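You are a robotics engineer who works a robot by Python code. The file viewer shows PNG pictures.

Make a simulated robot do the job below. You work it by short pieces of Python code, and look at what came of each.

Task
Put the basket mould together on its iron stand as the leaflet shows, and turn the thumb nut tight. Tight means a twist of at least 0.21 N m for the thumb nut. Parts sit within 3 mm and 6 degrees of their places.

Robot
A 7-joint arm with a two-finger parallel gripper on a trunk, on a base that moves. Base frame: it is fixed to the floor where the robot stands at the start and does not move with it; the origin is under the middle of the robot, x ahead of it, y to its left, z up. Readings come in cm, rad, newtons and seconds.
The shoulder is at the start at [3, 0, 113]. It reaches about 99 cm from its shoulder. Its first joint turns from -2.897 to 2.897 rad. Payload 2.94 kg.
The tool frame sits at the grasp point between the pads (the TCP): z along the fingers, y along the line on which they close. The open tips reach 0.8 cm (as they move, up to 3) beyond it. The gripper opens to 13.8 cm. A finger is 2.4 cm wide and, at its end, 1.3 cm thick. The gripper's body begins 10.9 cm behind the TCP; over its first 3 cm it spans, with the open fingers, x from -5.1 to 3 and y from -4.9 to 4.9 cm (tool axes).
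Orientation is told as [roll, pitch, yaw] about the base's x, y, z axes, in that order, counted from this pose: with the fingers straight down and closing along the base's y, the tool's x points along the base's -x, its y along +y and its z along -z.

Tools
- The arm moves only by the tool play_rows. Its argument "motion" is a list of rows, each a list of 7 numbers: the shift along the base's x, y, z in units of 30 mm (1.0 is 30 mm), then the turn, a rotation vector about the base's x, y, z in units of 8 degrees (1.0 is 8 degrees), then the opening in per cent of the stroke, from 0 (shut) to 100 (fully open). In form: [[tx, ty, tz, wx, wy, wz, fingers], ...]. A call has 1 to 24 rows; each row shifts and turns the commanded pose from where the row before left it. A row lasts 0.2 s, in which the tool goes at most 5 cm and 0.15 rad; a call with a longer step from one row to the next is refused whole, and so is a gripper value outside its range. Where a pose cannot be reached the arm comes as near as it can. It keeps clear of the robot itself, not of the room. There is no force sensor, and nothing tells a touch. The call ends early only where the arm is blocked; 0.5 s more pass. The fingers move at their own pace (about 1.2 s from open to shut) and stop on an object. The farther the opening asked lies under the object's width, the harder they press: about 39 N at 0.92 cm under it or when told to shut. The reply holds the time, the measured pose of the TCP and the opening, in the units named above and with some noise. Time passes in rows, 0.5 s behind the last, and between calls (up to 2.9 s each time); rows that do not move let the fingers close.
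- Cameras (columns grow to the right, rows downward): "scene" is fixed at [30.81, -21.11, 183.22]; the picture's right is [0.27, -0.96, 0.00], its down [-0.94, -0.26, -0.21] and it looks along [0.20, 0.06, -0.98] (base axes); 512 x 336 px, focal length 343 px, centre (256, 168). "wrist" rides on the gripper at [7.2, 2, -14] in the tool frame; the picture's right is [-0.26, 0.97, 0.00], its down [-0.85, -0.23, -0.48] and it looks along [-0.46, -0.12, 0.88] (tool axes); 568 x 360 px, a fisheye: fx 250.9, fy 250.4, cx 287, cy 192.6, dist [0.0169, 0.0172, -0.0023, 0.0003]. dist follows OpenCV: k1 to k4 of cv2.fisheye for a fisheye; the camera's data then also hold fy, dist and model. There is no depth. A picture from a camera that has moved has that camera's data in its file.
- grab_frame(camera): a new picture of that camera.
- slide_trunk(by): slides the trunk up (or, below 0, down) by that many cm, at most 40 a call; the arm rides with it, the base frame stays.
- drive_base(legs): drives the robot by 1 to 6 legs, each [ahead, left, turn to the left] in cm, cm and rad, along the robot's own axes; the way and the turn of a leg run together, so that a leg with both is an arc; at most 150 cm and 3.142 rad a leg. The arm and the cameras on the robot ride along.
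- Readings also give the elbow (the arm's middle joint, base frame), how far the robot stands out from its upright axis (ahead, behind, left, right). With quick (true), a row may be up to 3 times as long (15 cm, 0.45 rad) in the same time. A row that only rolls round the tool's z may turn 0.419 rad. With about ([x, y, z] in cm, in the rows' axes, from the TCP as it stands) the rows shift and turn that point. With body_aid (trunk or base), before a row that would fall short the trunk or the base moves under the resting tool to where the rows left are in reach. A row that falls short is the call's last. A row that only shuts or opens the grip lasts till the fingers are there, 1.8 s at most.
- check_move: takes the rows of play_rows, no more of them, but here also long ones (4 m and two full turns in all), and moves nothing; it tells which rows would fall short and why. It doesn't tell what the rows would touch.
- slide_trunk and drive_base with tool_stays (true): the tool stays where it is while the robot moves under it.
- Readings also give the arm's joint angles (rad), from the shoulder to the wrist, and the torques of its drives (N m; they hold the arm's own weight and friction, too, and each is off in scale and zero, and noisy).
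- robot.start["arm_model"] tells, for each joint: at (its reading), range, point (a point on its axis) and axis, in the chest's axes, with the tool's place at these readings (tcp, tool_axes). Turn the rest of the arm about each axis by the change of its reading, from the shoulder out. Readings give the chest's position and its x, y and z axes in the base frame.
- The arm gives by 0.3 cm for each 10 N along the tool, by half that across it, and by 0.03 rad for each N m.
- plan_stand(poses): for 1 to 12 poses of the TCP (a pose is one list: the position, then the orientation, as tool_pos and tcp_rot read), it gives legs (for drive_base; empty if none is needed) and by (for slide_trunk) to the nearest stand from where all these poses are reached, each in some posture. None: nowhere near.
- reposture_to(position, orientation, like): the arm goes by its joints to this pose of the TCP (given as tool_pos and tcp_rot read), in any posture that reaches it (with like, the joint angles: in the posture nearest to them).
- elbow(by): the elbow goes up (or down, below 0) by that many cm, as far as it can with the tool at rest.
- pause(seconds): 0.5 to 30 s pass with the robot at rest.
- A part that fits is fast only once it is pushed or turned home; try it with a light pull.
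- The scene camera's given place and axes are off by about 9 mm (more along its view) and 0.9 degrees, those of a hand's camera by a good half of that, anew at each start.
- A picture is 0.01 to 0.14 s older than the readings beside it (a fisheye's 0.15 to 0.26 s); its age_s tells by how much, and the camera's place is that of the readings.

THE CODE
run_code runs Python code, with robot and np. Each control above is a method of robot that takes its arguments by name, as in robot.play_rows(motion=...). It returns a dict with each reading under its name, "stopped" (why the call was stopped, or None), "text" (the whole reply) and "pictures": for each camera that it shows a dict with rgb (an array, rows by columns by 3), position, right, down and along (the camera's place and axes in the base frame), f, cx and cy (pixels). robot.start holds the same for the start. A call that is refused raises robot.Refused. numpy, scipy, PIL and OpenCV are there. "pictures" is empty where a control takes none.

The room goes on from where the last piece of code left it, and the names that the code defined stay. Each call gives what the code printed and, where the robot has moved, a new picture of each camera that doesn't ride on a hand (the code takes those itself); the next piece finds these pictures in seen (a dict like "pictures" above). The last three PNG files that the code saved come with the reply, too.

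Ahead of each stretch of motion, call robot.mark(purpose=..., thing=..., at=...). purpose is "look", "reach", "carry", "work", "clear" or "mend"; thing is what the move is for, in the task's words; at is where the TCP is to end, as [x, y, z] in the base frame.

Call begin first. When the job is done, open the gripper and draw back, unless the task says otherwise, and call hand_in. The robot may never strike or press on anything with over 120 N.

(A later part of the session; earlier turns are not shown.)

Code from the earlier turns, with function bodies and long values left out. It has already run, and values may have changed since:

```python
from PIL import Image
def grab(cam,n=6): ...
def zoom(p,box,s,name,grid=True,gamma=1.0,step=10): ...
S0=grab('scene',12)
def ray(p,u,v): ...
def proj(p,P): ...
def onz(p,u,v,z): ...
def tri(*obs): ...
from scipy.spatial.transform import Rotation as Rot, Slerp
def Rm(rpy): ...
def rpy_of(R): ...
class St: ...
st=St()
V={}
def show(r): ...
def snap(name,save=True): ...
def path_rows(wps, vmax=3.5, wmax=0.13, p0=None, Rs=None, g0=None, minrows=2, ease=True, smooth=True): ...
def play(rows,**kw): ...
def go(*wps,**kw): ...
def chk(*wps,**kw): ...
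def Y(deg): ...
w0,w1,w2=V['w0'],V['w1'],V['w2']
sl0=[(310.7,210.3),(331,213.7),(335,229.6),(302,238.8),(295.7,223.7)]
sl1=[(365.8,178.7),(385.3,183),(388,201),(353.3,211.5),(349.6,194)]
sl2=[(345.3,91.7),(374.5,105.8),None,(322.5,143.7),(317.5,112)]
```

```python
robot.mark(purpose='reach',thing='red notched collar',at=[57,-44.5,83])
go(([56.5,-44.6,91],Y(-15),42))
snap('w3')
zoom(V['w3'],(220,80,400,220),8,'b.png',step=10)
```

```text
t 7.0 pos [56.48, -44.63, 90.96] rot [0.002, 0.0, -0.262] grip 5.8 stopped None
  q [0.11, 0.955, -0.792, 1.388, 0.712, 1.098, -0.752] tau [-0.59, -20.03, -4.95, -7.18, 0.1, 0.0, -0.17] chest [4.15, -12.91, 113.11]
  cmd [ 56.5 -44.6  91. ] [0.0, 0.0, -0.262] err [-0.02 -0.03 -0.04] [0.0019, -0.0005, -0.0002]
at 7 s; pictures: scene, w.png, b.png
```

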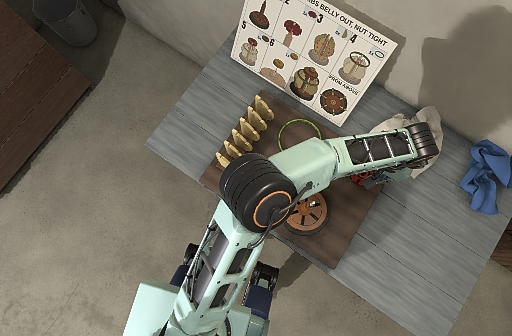

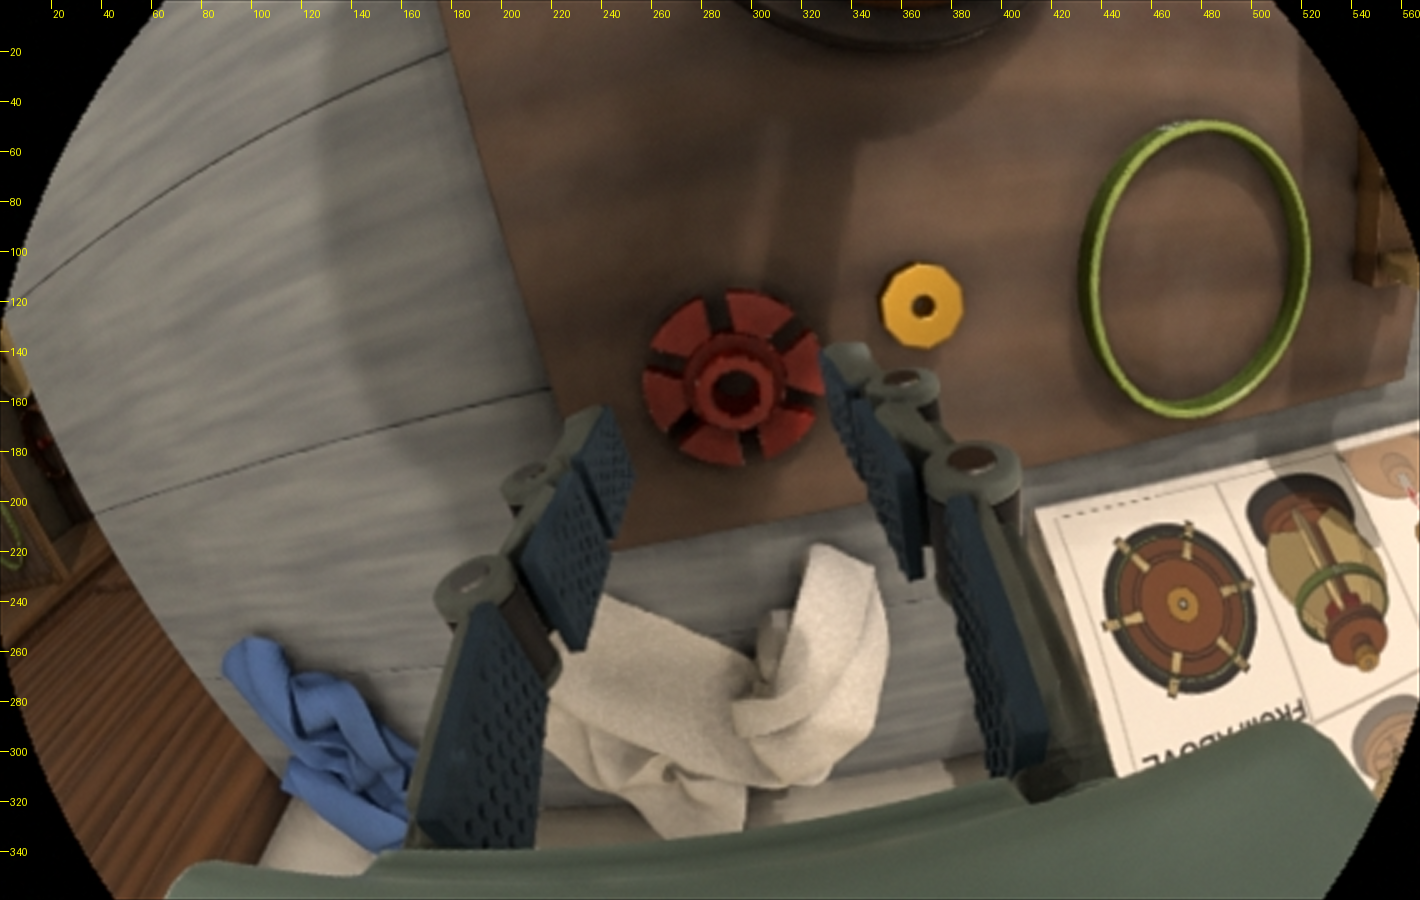

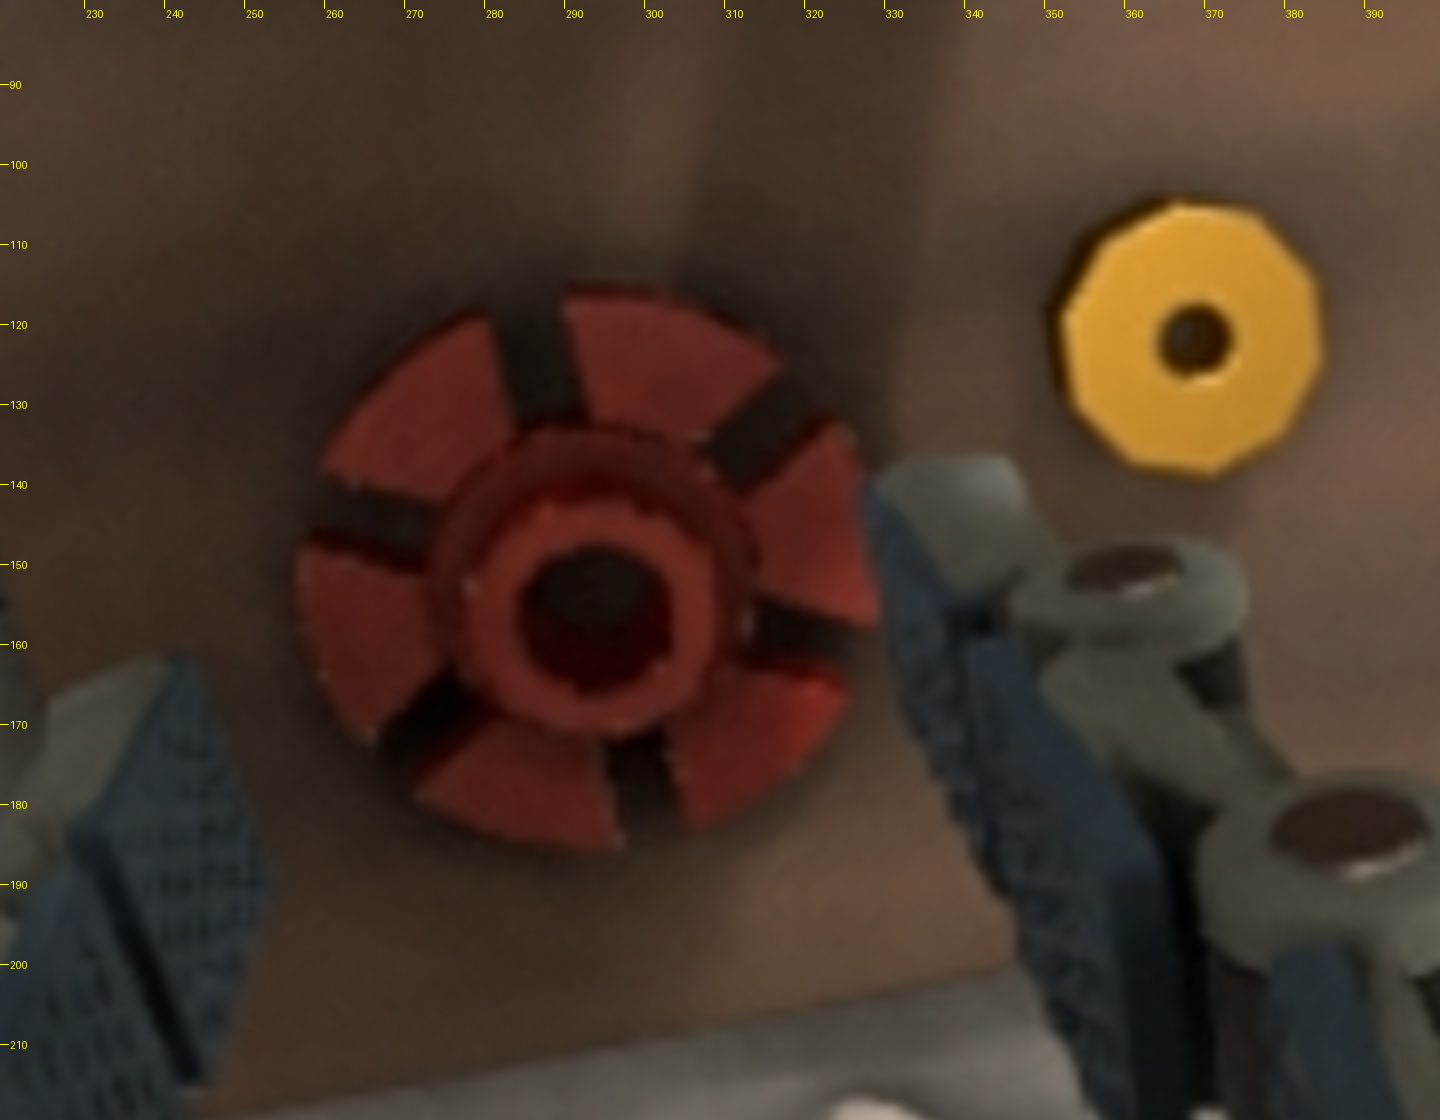

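```python
from scipy.optimize import least_squares
from scipy.ndimage import map_coordinates, gaussian_filter
from PIL import ImageDraw
V['S0']=S0
def corr(w,he,dv=None):
    C=np.stack([w['right'],w['down'],w['along']],1)
    U,_,Vt=np.linalg.svd(C);C=U@Vt
    pos=w['position']+C@he[:3]; C=C@Rot.from_rotvec(he[3:]).as_matrix()
    if dv is not None:
        pos=pos+dv[:3]; C=Rot.from_rotvec(dv[3:]).as_matrix()@C
    d={k:w[k] for k in w}; d['position']=pos; d['right'],d['down'],d['along']=C.T
    return d
PT={
'red':{'S0':(362.7,172.7),'w0':(276,277.7),'w1':(319.3,257.5),'w2':(263.4,217.5),'w3':(294,157)},
'nut':{'S0':(337.8,164.3),'w0':(303.2,272.3),'w1':(347.8,250.8),'w2':(307.5,214.8),'w3':(368.8,122.2)},
'cap':{'S0':(249.7,191),'w0':(385.3,209.7),'w2':(445.2,125)},
'tip':{'S0':(312.7,202.5),'w0':(324.5,278.5),'w1':(395,244)},
'lc':{'S0':(340,126.7),'w0':(317.3,292.7),'w1':(357.3,274.6),'w2':(318.2,258.7),'w3':(413.3,202.8)},
'lp':{'S0':(332.8,101.8),'w0':(336.7,313),'w1':(376.7,295.3),'w2':(343.2,292),'w3':(472.3,240.7)},
'bnr':{'w0':(245,178.5),'w1':(297,144.7),'w2':(249.4,33.7)},
'bfr':{'S0':(392.5,168),'w0':(251.3,286.3),'w1':(289.3,270)},
's0':{'S0':(301.7,224.5),'w0':sl0[0],'w1':sl1[0],'w2':sl2[0]},
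's1':{'S0':(288.8,213.3),'w0':sl0[1],'w1':sl1[1],'w2':sl2[1]},
's3':{'S0':(320.3,203),'w0':sl0[3],'w1':sl1[3],'w2':sl2[3]},
's4':{'S0':(317,219),'w0':sl0[4],'w1':sl1[4],'w2':sl2[4]},
}
names=list(PT)
X0=np.array([tri(*[(V[v],*uv) for v,uv in PT[n].items()])[0] for n in names])
def res(x):
    he,hs=x[:6],x[6:12];X=x[12:].reshape(-1,3)
    C={v:corr(V[v],hs if v[0]=='S' else he) for v in V}
    o=[he/np.r_[[.35]*3,[.006]*3],hs/np.r_[.6,.6,1.2,[.011]*3]]
    for n,P in zip(names,X):
        for v,uv in PT[n].items(): o.append((proj(C[v],P)-uv)/0.4)
    return np.concatenate(o)
s=least_squares(res,np.r_[np.zeros(12),X0.ravel()],loss='soft_l1')
print(s.x[:3],np.degrees(s.x[3:6]),s.x[6:9],np.degrees(s.x[9:12]),np.std(s.fun))
cov=np.linalg.inv(s.jac.T@s.jac);sd=np.sqrt(np.diag(cov));print(sd[:3],np.degrees(sd[3:6]))
for n,P,e in zip(names,s.x[12:].reshape(-1,3),sd[12:].reshape(-1,3)): print(n,P,e)
print(s.fun[12:]*.4)
HE=s.x[:6].copy();HS=s.x[6:12].copy()
for k in ['w2','w3']:
    w=V[k];R=w['cR'];print(k,R.T@(w['position']-w['cp']),Rm(w['tr']).T@(w['position']-w['tp']),np.round(R.T@w['right'],4).tolist(),np.round(R.T@w['along'],4).tolist())
```

```text
[-0.13  1.31  0.16] [-0.17  0.13  0.99] [-0.03  0.22  0.16] [ 0.01 -0.49  0.6 ] 0.8167740342759435
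[0.19 0.24 0.38] [0.1  0.13 0.18]
red [ 58.01 -44.91  84.47] [0.17 0.15 0.49]
nut [ 58.72 -37.5   83.78] [0.18 0.16 0.48]
cap [ 43.96 -14.55  85.14] [0.13 0.18 0.48]
tip [ 42.94 -30.89 101.46] [0.18 0.16 0.47]
lc [ 70.79 -35.87  82.17] [0.3  0.17 0.52]
lp [ 75.81 -31.46  87.54] [0.27 0.19 0.47]
bnr [ 29.12 -43.1   81.85] [0.12 0.18 0.48]
bfr [ 62.14 -53.81  82.42] [0.31 0.2  0.56]
s0 [ 38.55 -31.08  85.79] [0.12 0.16 0.47]
s1 [ 40.67 -26.97  85.77] [0.13 0.16 0.49]
s3 [ 45.68 -34.71  85.76] [0.15 0.17 0.48]
s4 [ 41.11 -34.99  85.69] [0.13 0.16 0.48]
[-0.09 -0.52  0.27 -0.15 -0.38  0.08  0.1   0.33 -0.18 -0.15 -0.04 -0.3   0.26 -0.26 -0.52  0.18 -0.12  0.26 -0.   -0.2   0.04 -0.06  0.08  0.04
 -0.04 -0.07  0.16  0.18  0.7  -0.01 -0.22  0.05 -0.2   0.3   0.34 -0.21 -0.71  0.38  0.07 -0.14  0.03  0.16  0.19  0.01  0.12 -0.57 -0.13  0.03
  0.01 -0.25  0.14  0.19 -0.19 -0.2  -0.27  0.63  0.39 -0.07  0.18  0.09  0.51  0.26 -0.13 -0.29 -0.28 -0.12 -0.   -0.14 -0.26  0.78  0.04 -0.16
  0.2  -0.14  0.22 -0.31 -0.43  0.58  0.15 -0.17 -0.48  0.22  0.33 -0.02  0.16  0.16 -0.71  0.03  0.1   0.18  0.35 -0.17 -0.4   0.32  0.11 -0.02]
w2 [  7.26   1.86 -13.93] [  7.46   1.73 -13.9 ] [-0.2633, 0.9647, 0.004] [-0.4567, -0.1282, 0.8803]
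w3 [  7.28   1.82 -13.8 ] [  7.27   1.88 -13.84] [-0.2595, 0.9658, -0.0022] [-0.4592, -0.1215, 0.88]
at 7 s; pictures: none, as the robot has not moved
```

```python
def multi(items,name,cols=2):
    ims=[i for i in items];W=max(i.width for i in ims);H=max(i.height for i in ims)
    rows=(len(ims)+cols-1)//cols;o=Image.new('RGB',(W*cols,H*rows))
    for k,i in enumerate(ims): o.paste(i,((k%cols)*W,(k//cols)*H))
    o.save(name)
multi([zoom(V['w1'],(120,180,210,310),8,None,gamma=.7),zoom(V['w1'],(385,120,485,250),8,None,gamma=.6)],'a.png')
multi([zoom(V['w2'],(170,155,260,285),8,None,gamma=.6),zoom(V['w2'],(335,120,425,250),8,None,gamma=.6)],'b.png')
multi([zoom(V['w3'],(185,150,275,280),8,None,gamma=.6),zoom(V['w3'],(315,120,405,250),8,None,gamma=.6)],'c.png')
```

```text
at 7 s; pictures: a.png, b.png, c.png
```

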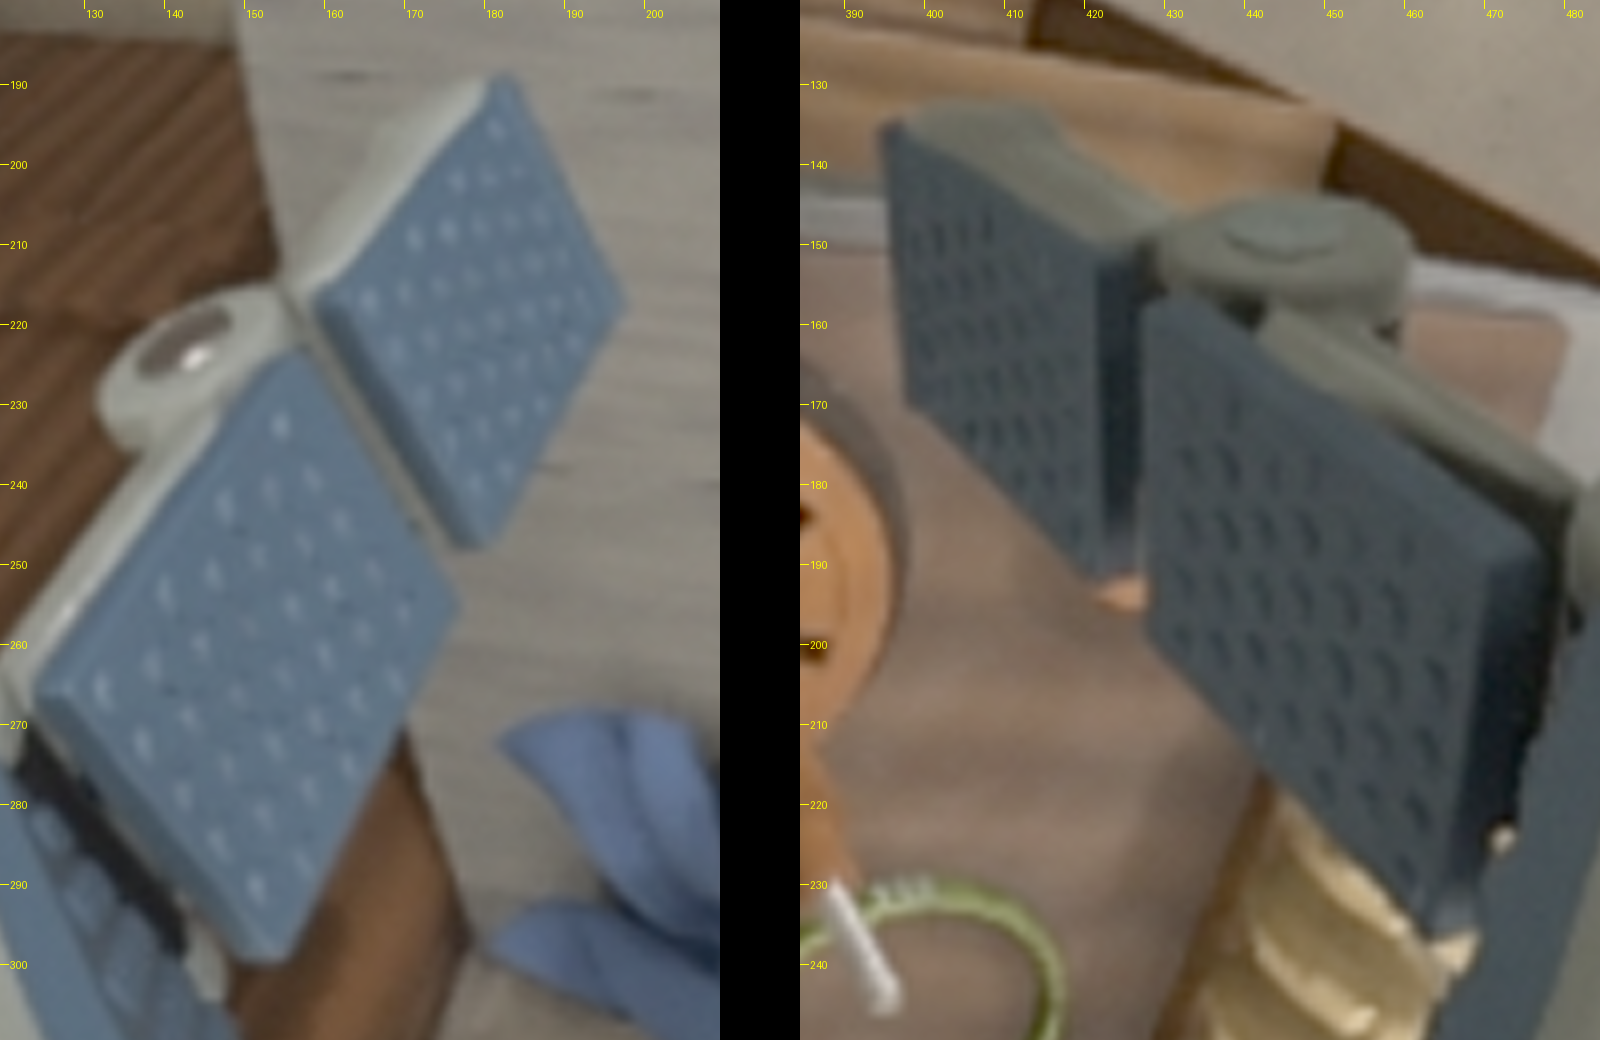

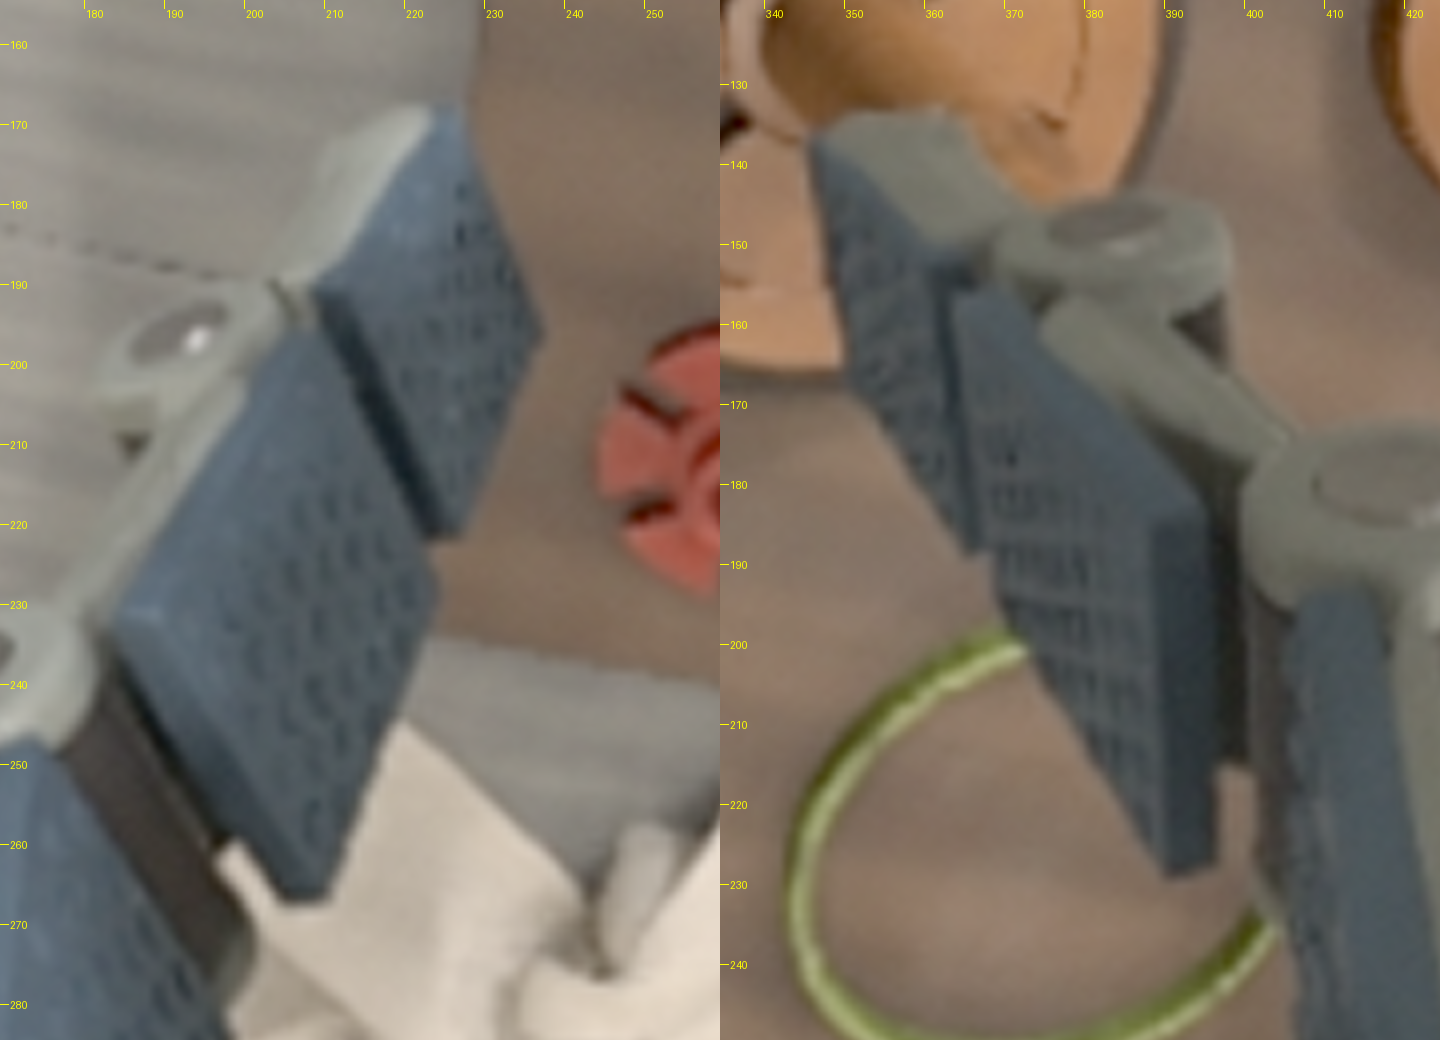

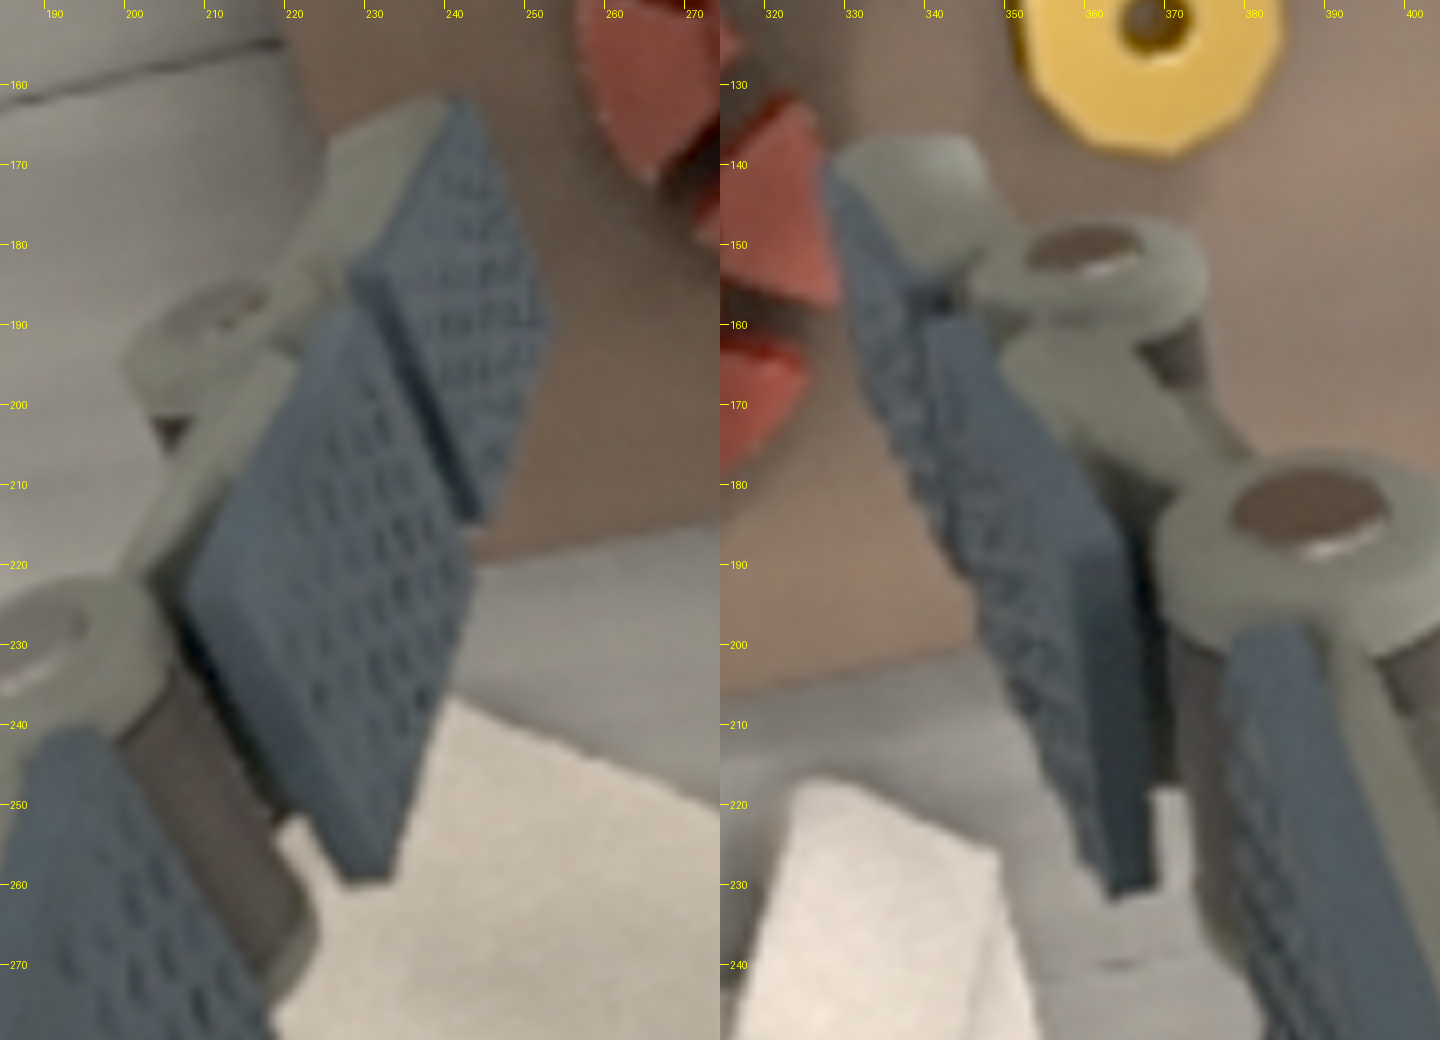

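```python
# nominal mount (tool frame)
MP=np.array([7.27,1.85,-13.85])
Cs=[Rm(V[k]['tr']).T@np.stack([V[k]['right'],V[k]['down'],V[k]['along']],1) for k in ['w0','w1','w2','w3']]
MC=Rot.from_matrix(np.array(Cs)).mean().as_matrix();print(np.round(MC,4).tolist())
TC={k:w0[k] for k in ('f','fy','cx','cy','dist','model')};TC.update(position=MP,right=MC[:,0],down=MC[:,1],along=MC[:,2])
FP=[]
def addf(i,w,side,d):
    for (lev,sx),uv in d.items(): FP.append((i,w,side,lev,sx,uv))
addf(0,13.82,-1,{(0,1):(183.8,188.5),(0,-1):(198,217),(1,1):(162,217),(1,-1):(180.5,248),(2,1):(157,223),(2,-1):(177.3,255),(3,1):(128.5,266),(3,-1):(155,299.7)})
addf(0,13.82,1,{(0,1):(394.3,135.5),(0,-1):(397.7,170),(1,1):(421.5,152),(1,-1):(422,192),(2,1):(427.3,158),(2,-1):(427.3,198.5),(3,1):(470.5,190.5),(3,-1):(463.5,237)})
addf(1,8.25,-1,{(0,1):(226.3,167.5),(0,-1):(237.7,196.5),(1,1):(212.5,190.5),(1,-1):(227,222),(2,-1):(224.7,228),(3,1):(189,231.5),(3,-1):(210.5,267)})
addf(1,8.25,1,{(0,1):(345.5,137.5),(0,-1):(350,167.5),(1,1):(361,152.5),(1,-1):(365.5,189),(3,1):(388.5,184.5),(3,-1):(390,229.3)})
addf(2,5.8,-1,{(0,1):(243.5,161.5),(0,-1):(253.7,190.5),(1,1):(232,183.5),(1,-1):(245.5,215),(3,1):(213.5,224),(3,-1):(233.3,259.7)})
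addf(2,5.8,1,{(0,1):(326.7,139),(0,-1):(332,168.5),(1,1):(338,155.5),(3,1):(358.3,189.5),(3,-1):(363,232)})
def fres(he,f):
    C=corr(TC,he);hx,dy=f[0],f[1];zt=f[2:5];lv=np.r_[0,f[5:8]]
    P=np.array([[sx*hx,side*(w/2+dy),zt[i]-lv[lev]] for i,w,side,lev,sx,uv in FP])
    return np.r_[((proj(C,P)-np.array([a[5] for a in FP]))/0.6).ravel(),(zt[0]-0.8)/0.1,dy/0.1]
F0=np.array([1.1,0,.8,2.4,2.7,2.5,3,6])
s=least_squares(lambda x:np.r_[fres(x[:6],x[6:]),x[:6]/np.r_[[.6]*3,[.01]*3]],np.r_[np.zeros(6),F0],loss='soft_l1')
sd=np.sqrt(np.diag(np.linalg.inv(s.jac.T@s.jac)))
print(s.x[:3],np.degrees(s.x[3:6]),s.x[6:],np.std(s.fun));print(sd[:3],np.degrees(sd[3:6]),sd[6:])
F0=s.x[6:].copy()
```

```text
[[-0.2605, -0.8494, -0.4589], [0.9655, -0.2296, -0.1231], [-0.0008, -0.4751, 0.8799]]
[-0.02  0.95  0.45] [ 1.21 -0.09  0.19] [1.16 0.28 0.8  2.68 2.98 3.62 4.29 7.78] 1.3436273620978947
[0.06 0.07 0.13] [0.21 0.22 0.08] [0.01 0.03 0.1  0.11 0.11 0.05 0.06 0.07]
at 7 s; pictures: none, as the robot has not moved
```

```python
def prep(w):
    if 'sm' not in w:
        a=np.asarray(w['rgb'],float)
        w['sm']=np.stack([gaussian_filter(a[...,c],0.5) for c in range(3)],-1)
    return w['sm']
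def samp(w,uv):
    a=prep(w)
    return np.stack([map_coordinates(a[...,c],[uv[...,1],uv[...,0]],order=3 if False else 1,mode='nearest') for c in range(3)],-1)
def find_edges(w,C,P,T,rng=2.0,mode='edge',thr=4,chan=None,sign=0):
    uv=proj(C,P);t=proj(C,P+0.01*T)-uv;t/=np.linalg.norm(t,axis=1)[:,None]+1e-12;n=np.stack([-t[:,1],t[:,0]],1)
    s=np.arange(-rng-1.5,rng+1.51,0.125)
    pr=np.mean([samp(w,uv[:,None]+s[None,:,None]*n[:,None]+k*t[:,None]) for k in(-.7,0,.7)],0)
    if mode=='edge':
        g=gaussian_filter(pr,(0,3.5,0),order=(0,1,0))*8
        if chan is None: g=np.linalg.norm(g,axis=2)
        else:
            g=g@np.array(chan); g=np.abs(g) if sign==0 else g*sign
    else:
        g=gaussian_filter(pr@np.array(chan if chan is not None else [1,1,1]),(0,5),order=(0,2))*64*(1 if mode=='dark' else -1)
    m=np.abs(s)<=rng;gg=np.where(m,g,-1e9);i=gg.argmax(1);k=np.arange(len(i))
    ok=(gg[k,i]>thr)&(np.abs(s[i])<rng-0.1)&(uv[:,0]>3)&(uv[:,1]>3)&(uv[:,0]<w['rgb'].shape[1]-4)&(uv[:,1]<w['rgb'].shape[0]-4)
    a,b,c=g[k,i-1],g[k,i],g[k,i+1];off=s[i]+0.125*0.5*(a-c)/(a-2*b+c-1e-9)
    return ok,uv+off[:,None]*n,n
def circ(c,r,a0=0,a1=360,n=60):
    a=np.radians(np.linspace(a0,a1,n,endpoint=(a1-a0)<360));return np.array(c)+r*np.stack([np.cos(a),np.sin(a),0*a],1),np.stack([-np.sin(a),np.cos(a),0*a],1)
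def seg(A,B,n=8):
    A=np.array(A,float);B=np.array(B,float);t=np.linspace(0,1,n)[:,None];return A+t*(B-A),np.tile((B-A)/np.linalg.norm(B-A),(n,1))
def cat(L): return np.concatenate([l[0] for l in L]),np.concatenate([l[1] for l in L])
def er(a): a=np.radians(a);return np.array([np.cos(a),np.sin(a),0])
def et(a): a=np.radians(a);return np.array([-np.sin(a),np.cos(a),0])
ez=np.array([0,0,1.])
def overlay(w,C,curves,box,s,name=None,gamma=1.,pts=None,step=10):
    im=zoom(w,box,s,None,gamma=gamma,step=step);d=ImageDraw.Draw(im)
    for P in curves:
        for u,v in proj(C,np.atleast_2d(P)):
            X,Yy=(u-box[0]+.5)*s,(v-box[1]+.5)*s;d.ellipse([X-1,Yy-1,X+1,Yy+1],fill=(0,255,255))
    if pts is not None:
        for u,v in pts:
            X,Yy=(u-box[0]+.5)*s,(v-box[1]+.5)*s;d.ellipse([X-1,Yy-1,X+1,Yy+1],fill=(255,0,255))
    if name: im.save(name)
    return im
# rough sizes
C={v:corr(V[v],HS if v[0]=='S' else HE) for v in V}
def rad(v,uv,c): P=onz(C[v],*uv,c[2]);return np.round(np.linalg.norm(P[:2]-np.array(c[:2])),2),np.round(np.degrees(np.arctan2(P[1]-c[1],P[0]-c[0])),1)
red=[58.01,-44.91,84.47]
print('hole',[rad('w3',uv,red) for uv in[(284.3,157),(303.7,156),(294,147.7),(294,166.5)]])
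print('hub',[rad('w3',uv,red) for uv in[(277.5,157),(309.3,156),(294,141.5),(294,171.7)]])
for z in (83,83.3):
  print('teeth',[rad('w3',uv,red[:2]+[z]) for uv in[(256.7,152),(329,156),(297,116.5),(290,185.7),(259.7,138),(280.3,119),(290,117),(316.8,125)]])
print('nut',[rad('w3',uv,[58.72,-37.5,83.78]) for uv in[(352.3,120),(385,121),(368,104.7),(369,138.8),(364.3,122),(373.7,122)]])
print('cap',[rad('w2',uv,[43.96,-14.55,84]) for uv in[(419.7,126),(462.3,120),(442,97.3),(438,148.5)]])
print('base',[rad('w2',uv,[43.3,-31.1,85.76]) for uv in[(303.7,124),(389.5,122),(348,80.7),(344,166),(314.7,124),(380.3,124)]])
print('ring',[onz(C['w3'],*uv,83.3) for uv in[(436.8,110),(521.5,100),(482,49),(472,164)]])
```

```text
hole [(np.float64(0.84), np.float64(-120.3)), (np.float64(0.88), np.float64(64.6)), (np.float64(0.86), np.float64(148.6)), (np.float64(0.92), np.float64(-29.1))]
hub [(np.float64(1.44), np.float64(-120.7)), (np.float64(1.37), np.float64(62.7)), (np.float64(1.42), np.float64(149.1)), (np.float64(1.44), np.float64(-29.5))]
teeth [(np.float64(3.43), np.float64(-120.5)), (np.float64(3.45), np.float64(51.8)), (np.float64(3.35), np.float64(143.9)), (np.float64(3.62), np.float64(-35.3)), (np.float64(3.37), np.float64(-144.4)), (np.float64(3.32), np.float64(170.0)), (np.float64(3.3), np.float64(154.6)), (np.float64(3.32), np.float64(109.7))]
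teeth [(np.float64(3.39), np.float64(-122.2)), (np.float64(3.38), np.float64(53.5)), (np.float64(3.41), np.float64(144.2)), (np.float64(3.47), np.float64(-35.7)), (np.float64(3.38), np.float64(-145.9)), (np.float64(3.38), np.float64(169.5)), (np.float64(3.36), np.float64(154.6)), (np.float64(3.35), np.float64(111.0))]
nut [(np.float64(1.56), np.float64(-124.9)), (np.float64(1.58), np.float64(66.0)), (np.float64(1.59), np.float64(157.4)), (np.float64(1.59), np.float64(-23.6)), (np.float64(0.42), np.float64(-118.1)), (np.float64(0.47), np.float64(62.6))]
cap [(np.float64(4.13), np.float64(-84.4)), (np.float64(4.35), np.float64(96.9)), (np.float64(4.22), np.float64(-176.5)), (np.float64(4.35), np.float64(-1.6))]
base [(np.float64(5.95), np.float64(-96.7)), (np.float64(6.42), np.float64(91.6)), (np.float64(6.22), np.float64(175.7)), (np.float64(6.12), np.float64(-4.5)), (np.float64(4.45), np.float64(-97.2)), (np.float64(5.0), np.float64(89.3))]
ring [array([ 61.03, -30.4 ,  83.3 ]), array([ 64.89, -18.32,  83.3 ]), array([ 57.42, -22.72,  83.3 ]), array([ 69.07, -27.66,  83.3 ])]
at 7 s; pictures: none, as the robot has not moved
```

```python
M=dict(sx=43.3,sy=-30.85,sz=85.76,sr=6.2,sa=3.,sw=.45,sr0=1.9,sr1=4.7,
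 rx=58.01,ry=-44.91,rz=84.47,rzt=83.35,rri=.87,rro=1.42,rrt=3.4,ra=42.5,rw=.45,
 nx=58.72,ny=-37.5,nz=83.78,nr=1.57,nri=.45,
 cx=43.96,cy=-14.45,cz=84.0,cr=4.25,czh=85.1,cri=.4,
 gx=63.1,gy=-24.7,gz=83.3,gr=6.35,bz=82.1,ba=-17.5,bu0=40.7,bu1=75.4,bv0=-32.5)
def slots(m,key='s'):
    L=[]
    for k in range(6):
        a=m['sa']+60*k;c=np.array([m['sx'],m['sy'],m['sz']])
        for sg in(-1,1): L.append(seg(c+2.3*er(a)+sg*m['sw']*et(a),c+4.3*er(a)+sg*m['sw']*et(a),4))
    return cat(L)
def notch(c,a0,w,n=3):
    return cat([seg(c+2.3*er(a0+60*k)+sg*w*et(a0+60*k),c+3.1*er(a0+60*k)+sg*w*et(a0+60*k),n) for k in range(6) for sg in(-1,1)])
def teeth(c,a0,r): return cat([circ(c,r,a0+60*k+14,a0+60*k+46,5) for k in range(6)])
def bline(m,which):
    u,v=er(m['ba']),et(m['ba']);z=ez*m['bz']
    if which=='far': return seg(u*m['bu1']+v*(m['bv0']+1)+z,u*m['bu1']+v*12+z,40)
    if which=='right': return seg(u*(m['bu0']+1)+v*m['bv0']+z,u*(m['bu1']-1)+v*m['bv0']+z,30)
RG=[1,-.6,-.4]
CUR={
'base':(lambda m:circ([m['sx'],m['sy'],m['sz']],m['sr']),dict(chan=[1,0,0]),['S0','w0','w1','w2']),
'groove':(lambda m:circ([m['sx'],m['sy'],m['sz']],m['sr1']),dict(mode='dark',thr=3),['S0','w2']),
'slots':(slots,dict(chan=[1,0,0],rng=1.5),['w2','w1','w0','S0']),
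'rhole':(lambda m:circ([m['rx'],m['ry'],m['rz']],m['rri'],n=24),dict(chan=[1,0,0],rng=1.5),['S0','w2','w3']),
'rteeth':(lambda m:teeth([m['rx'],m['ry'],m['rzt']],m['ra'],m['rrt']),dict(chan=[1,0,0],rng=1.5),['S0','w2','w3']),
'rnotch':(lambda m:notch(np.array([m['rx'],m['ry'],m['rzt']]),m['ra'],m['rw']),dict(chan=[1,0,0],rng=1.5),['w2','w3']),
'nut':(lambda m:circ([m['nx'],m['ny'],m['nz']],m['nr'],n=30),dict(chan=[1,1,0]),['S0','w0','w1','w2','w3']),
'nhole':(lambda m:circ([m['nx'],m['ny'],m['nz']],m['nri'],n=12),dict(chan=[1,1,0],rng=1.5),['w3']),
'cap':(lambda m:circ([m['cx'],m['cy'],m['cz']],m['cr'],n=40),dict(chan=[1,0,0]),['S0','w0','w2']),
'chole':(lambda m:circ([m['cx'],m['cy'],m['czh']],m['cri'],n=10),dict(chan=[1,0,0],rng=1.5),['S0','w0','w2']),
'ring':(lambda m:circ([m['gx'],m['gy'],m['gz']],m['gr'],n=50),dict(mode='bright',chan=[0,1,0],thr=3),['S0','w0','w1','w2','w3']),
}
def maskfing(w):
    return None
DV={}
def cams(): return {v:corr(V[v],HS if v[0]=='S' else HE,DV.get(v)) for v in V}
C=cams()
multi([overlay(V['w2'],C['w2'],[CUR[k][0](M)[0] for k in CUR],(230,60,480,260),5),overlay(V['S0'],C['S0'],[CUR[k][0](M)[0] for k in CUR],(225,110,385,240),6)],'a.png',cols=1)
overlay(V['w3'],C['w3'],[CUR[k][0](M)[0] for k in CUR],(240,30,540,200),5,'b.png')
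```

```text
at 7 s; pictures: a.png, b.png
```

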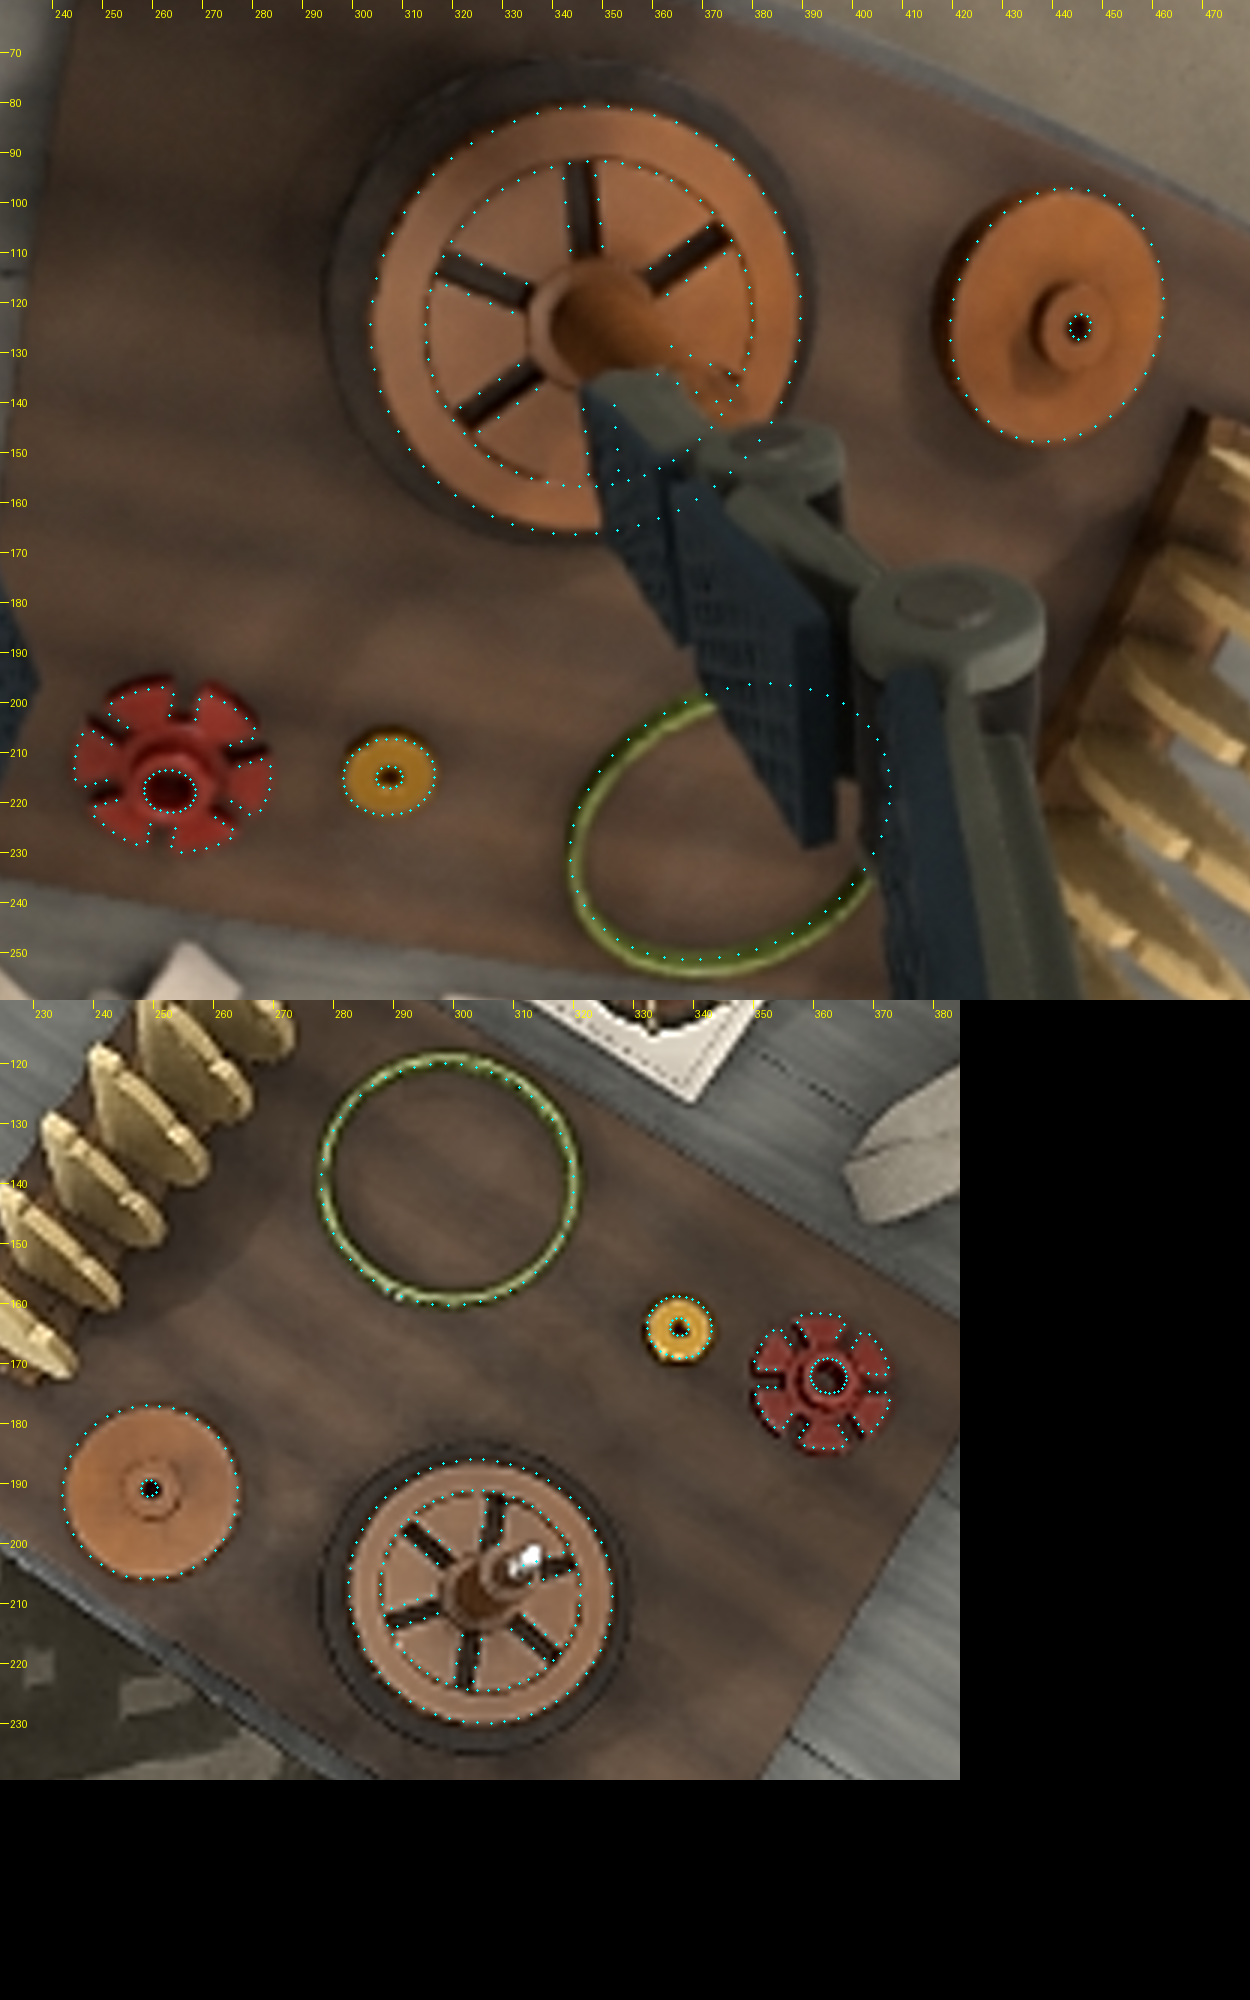

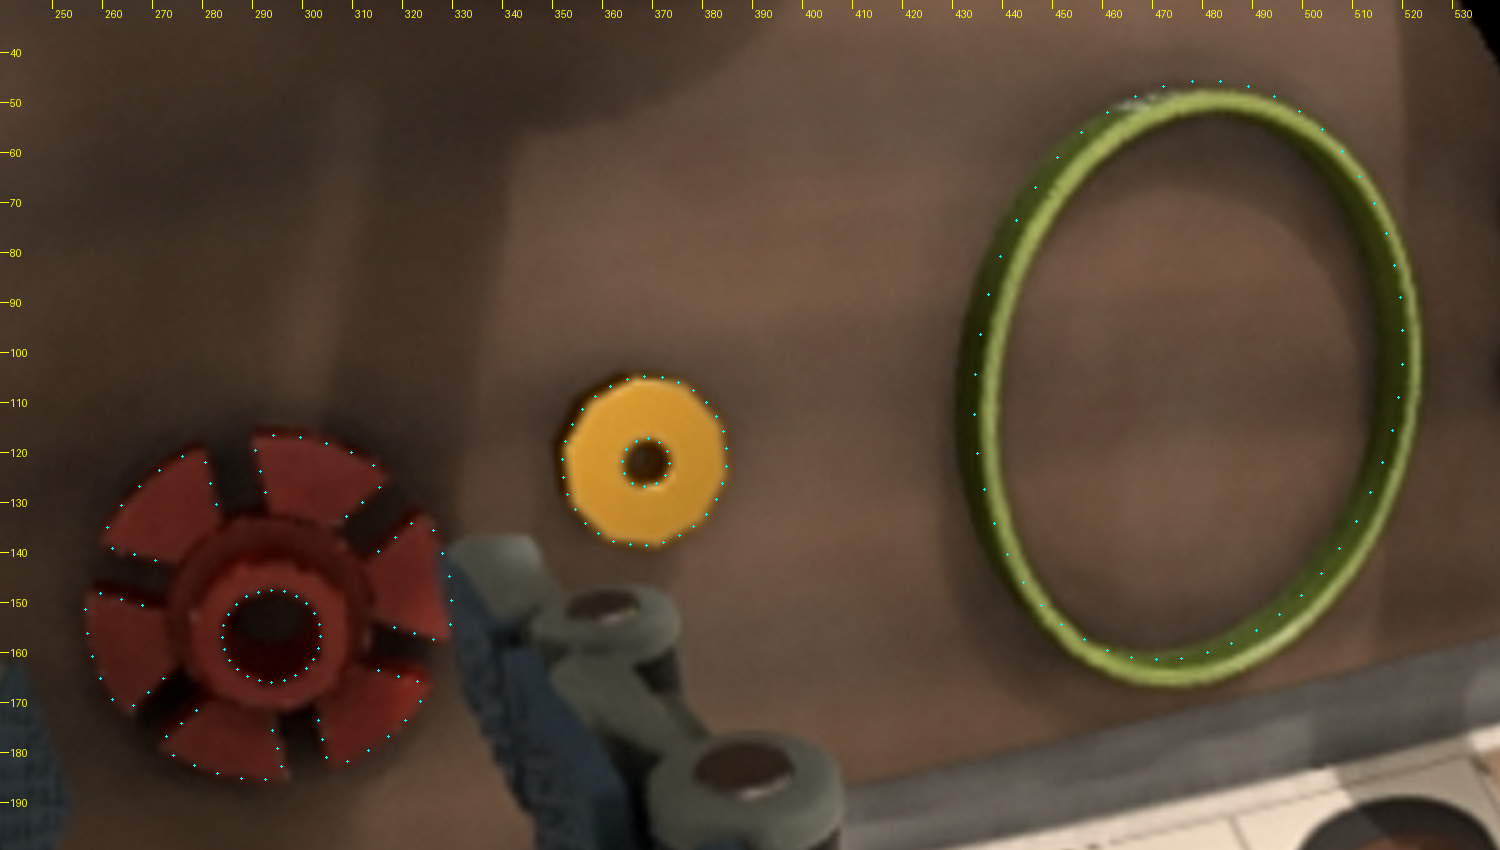

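```python
from matplotlib.path import Path as MPath
```

```text
Traceback (most recent call last):
  File "code15", line 2, in <module>
    from matplotlib.path import Path as MPath
ModuleNotFoundError: No module named 'matplotlib'
at 7 s; pictures: none, as the robot has not moved
```

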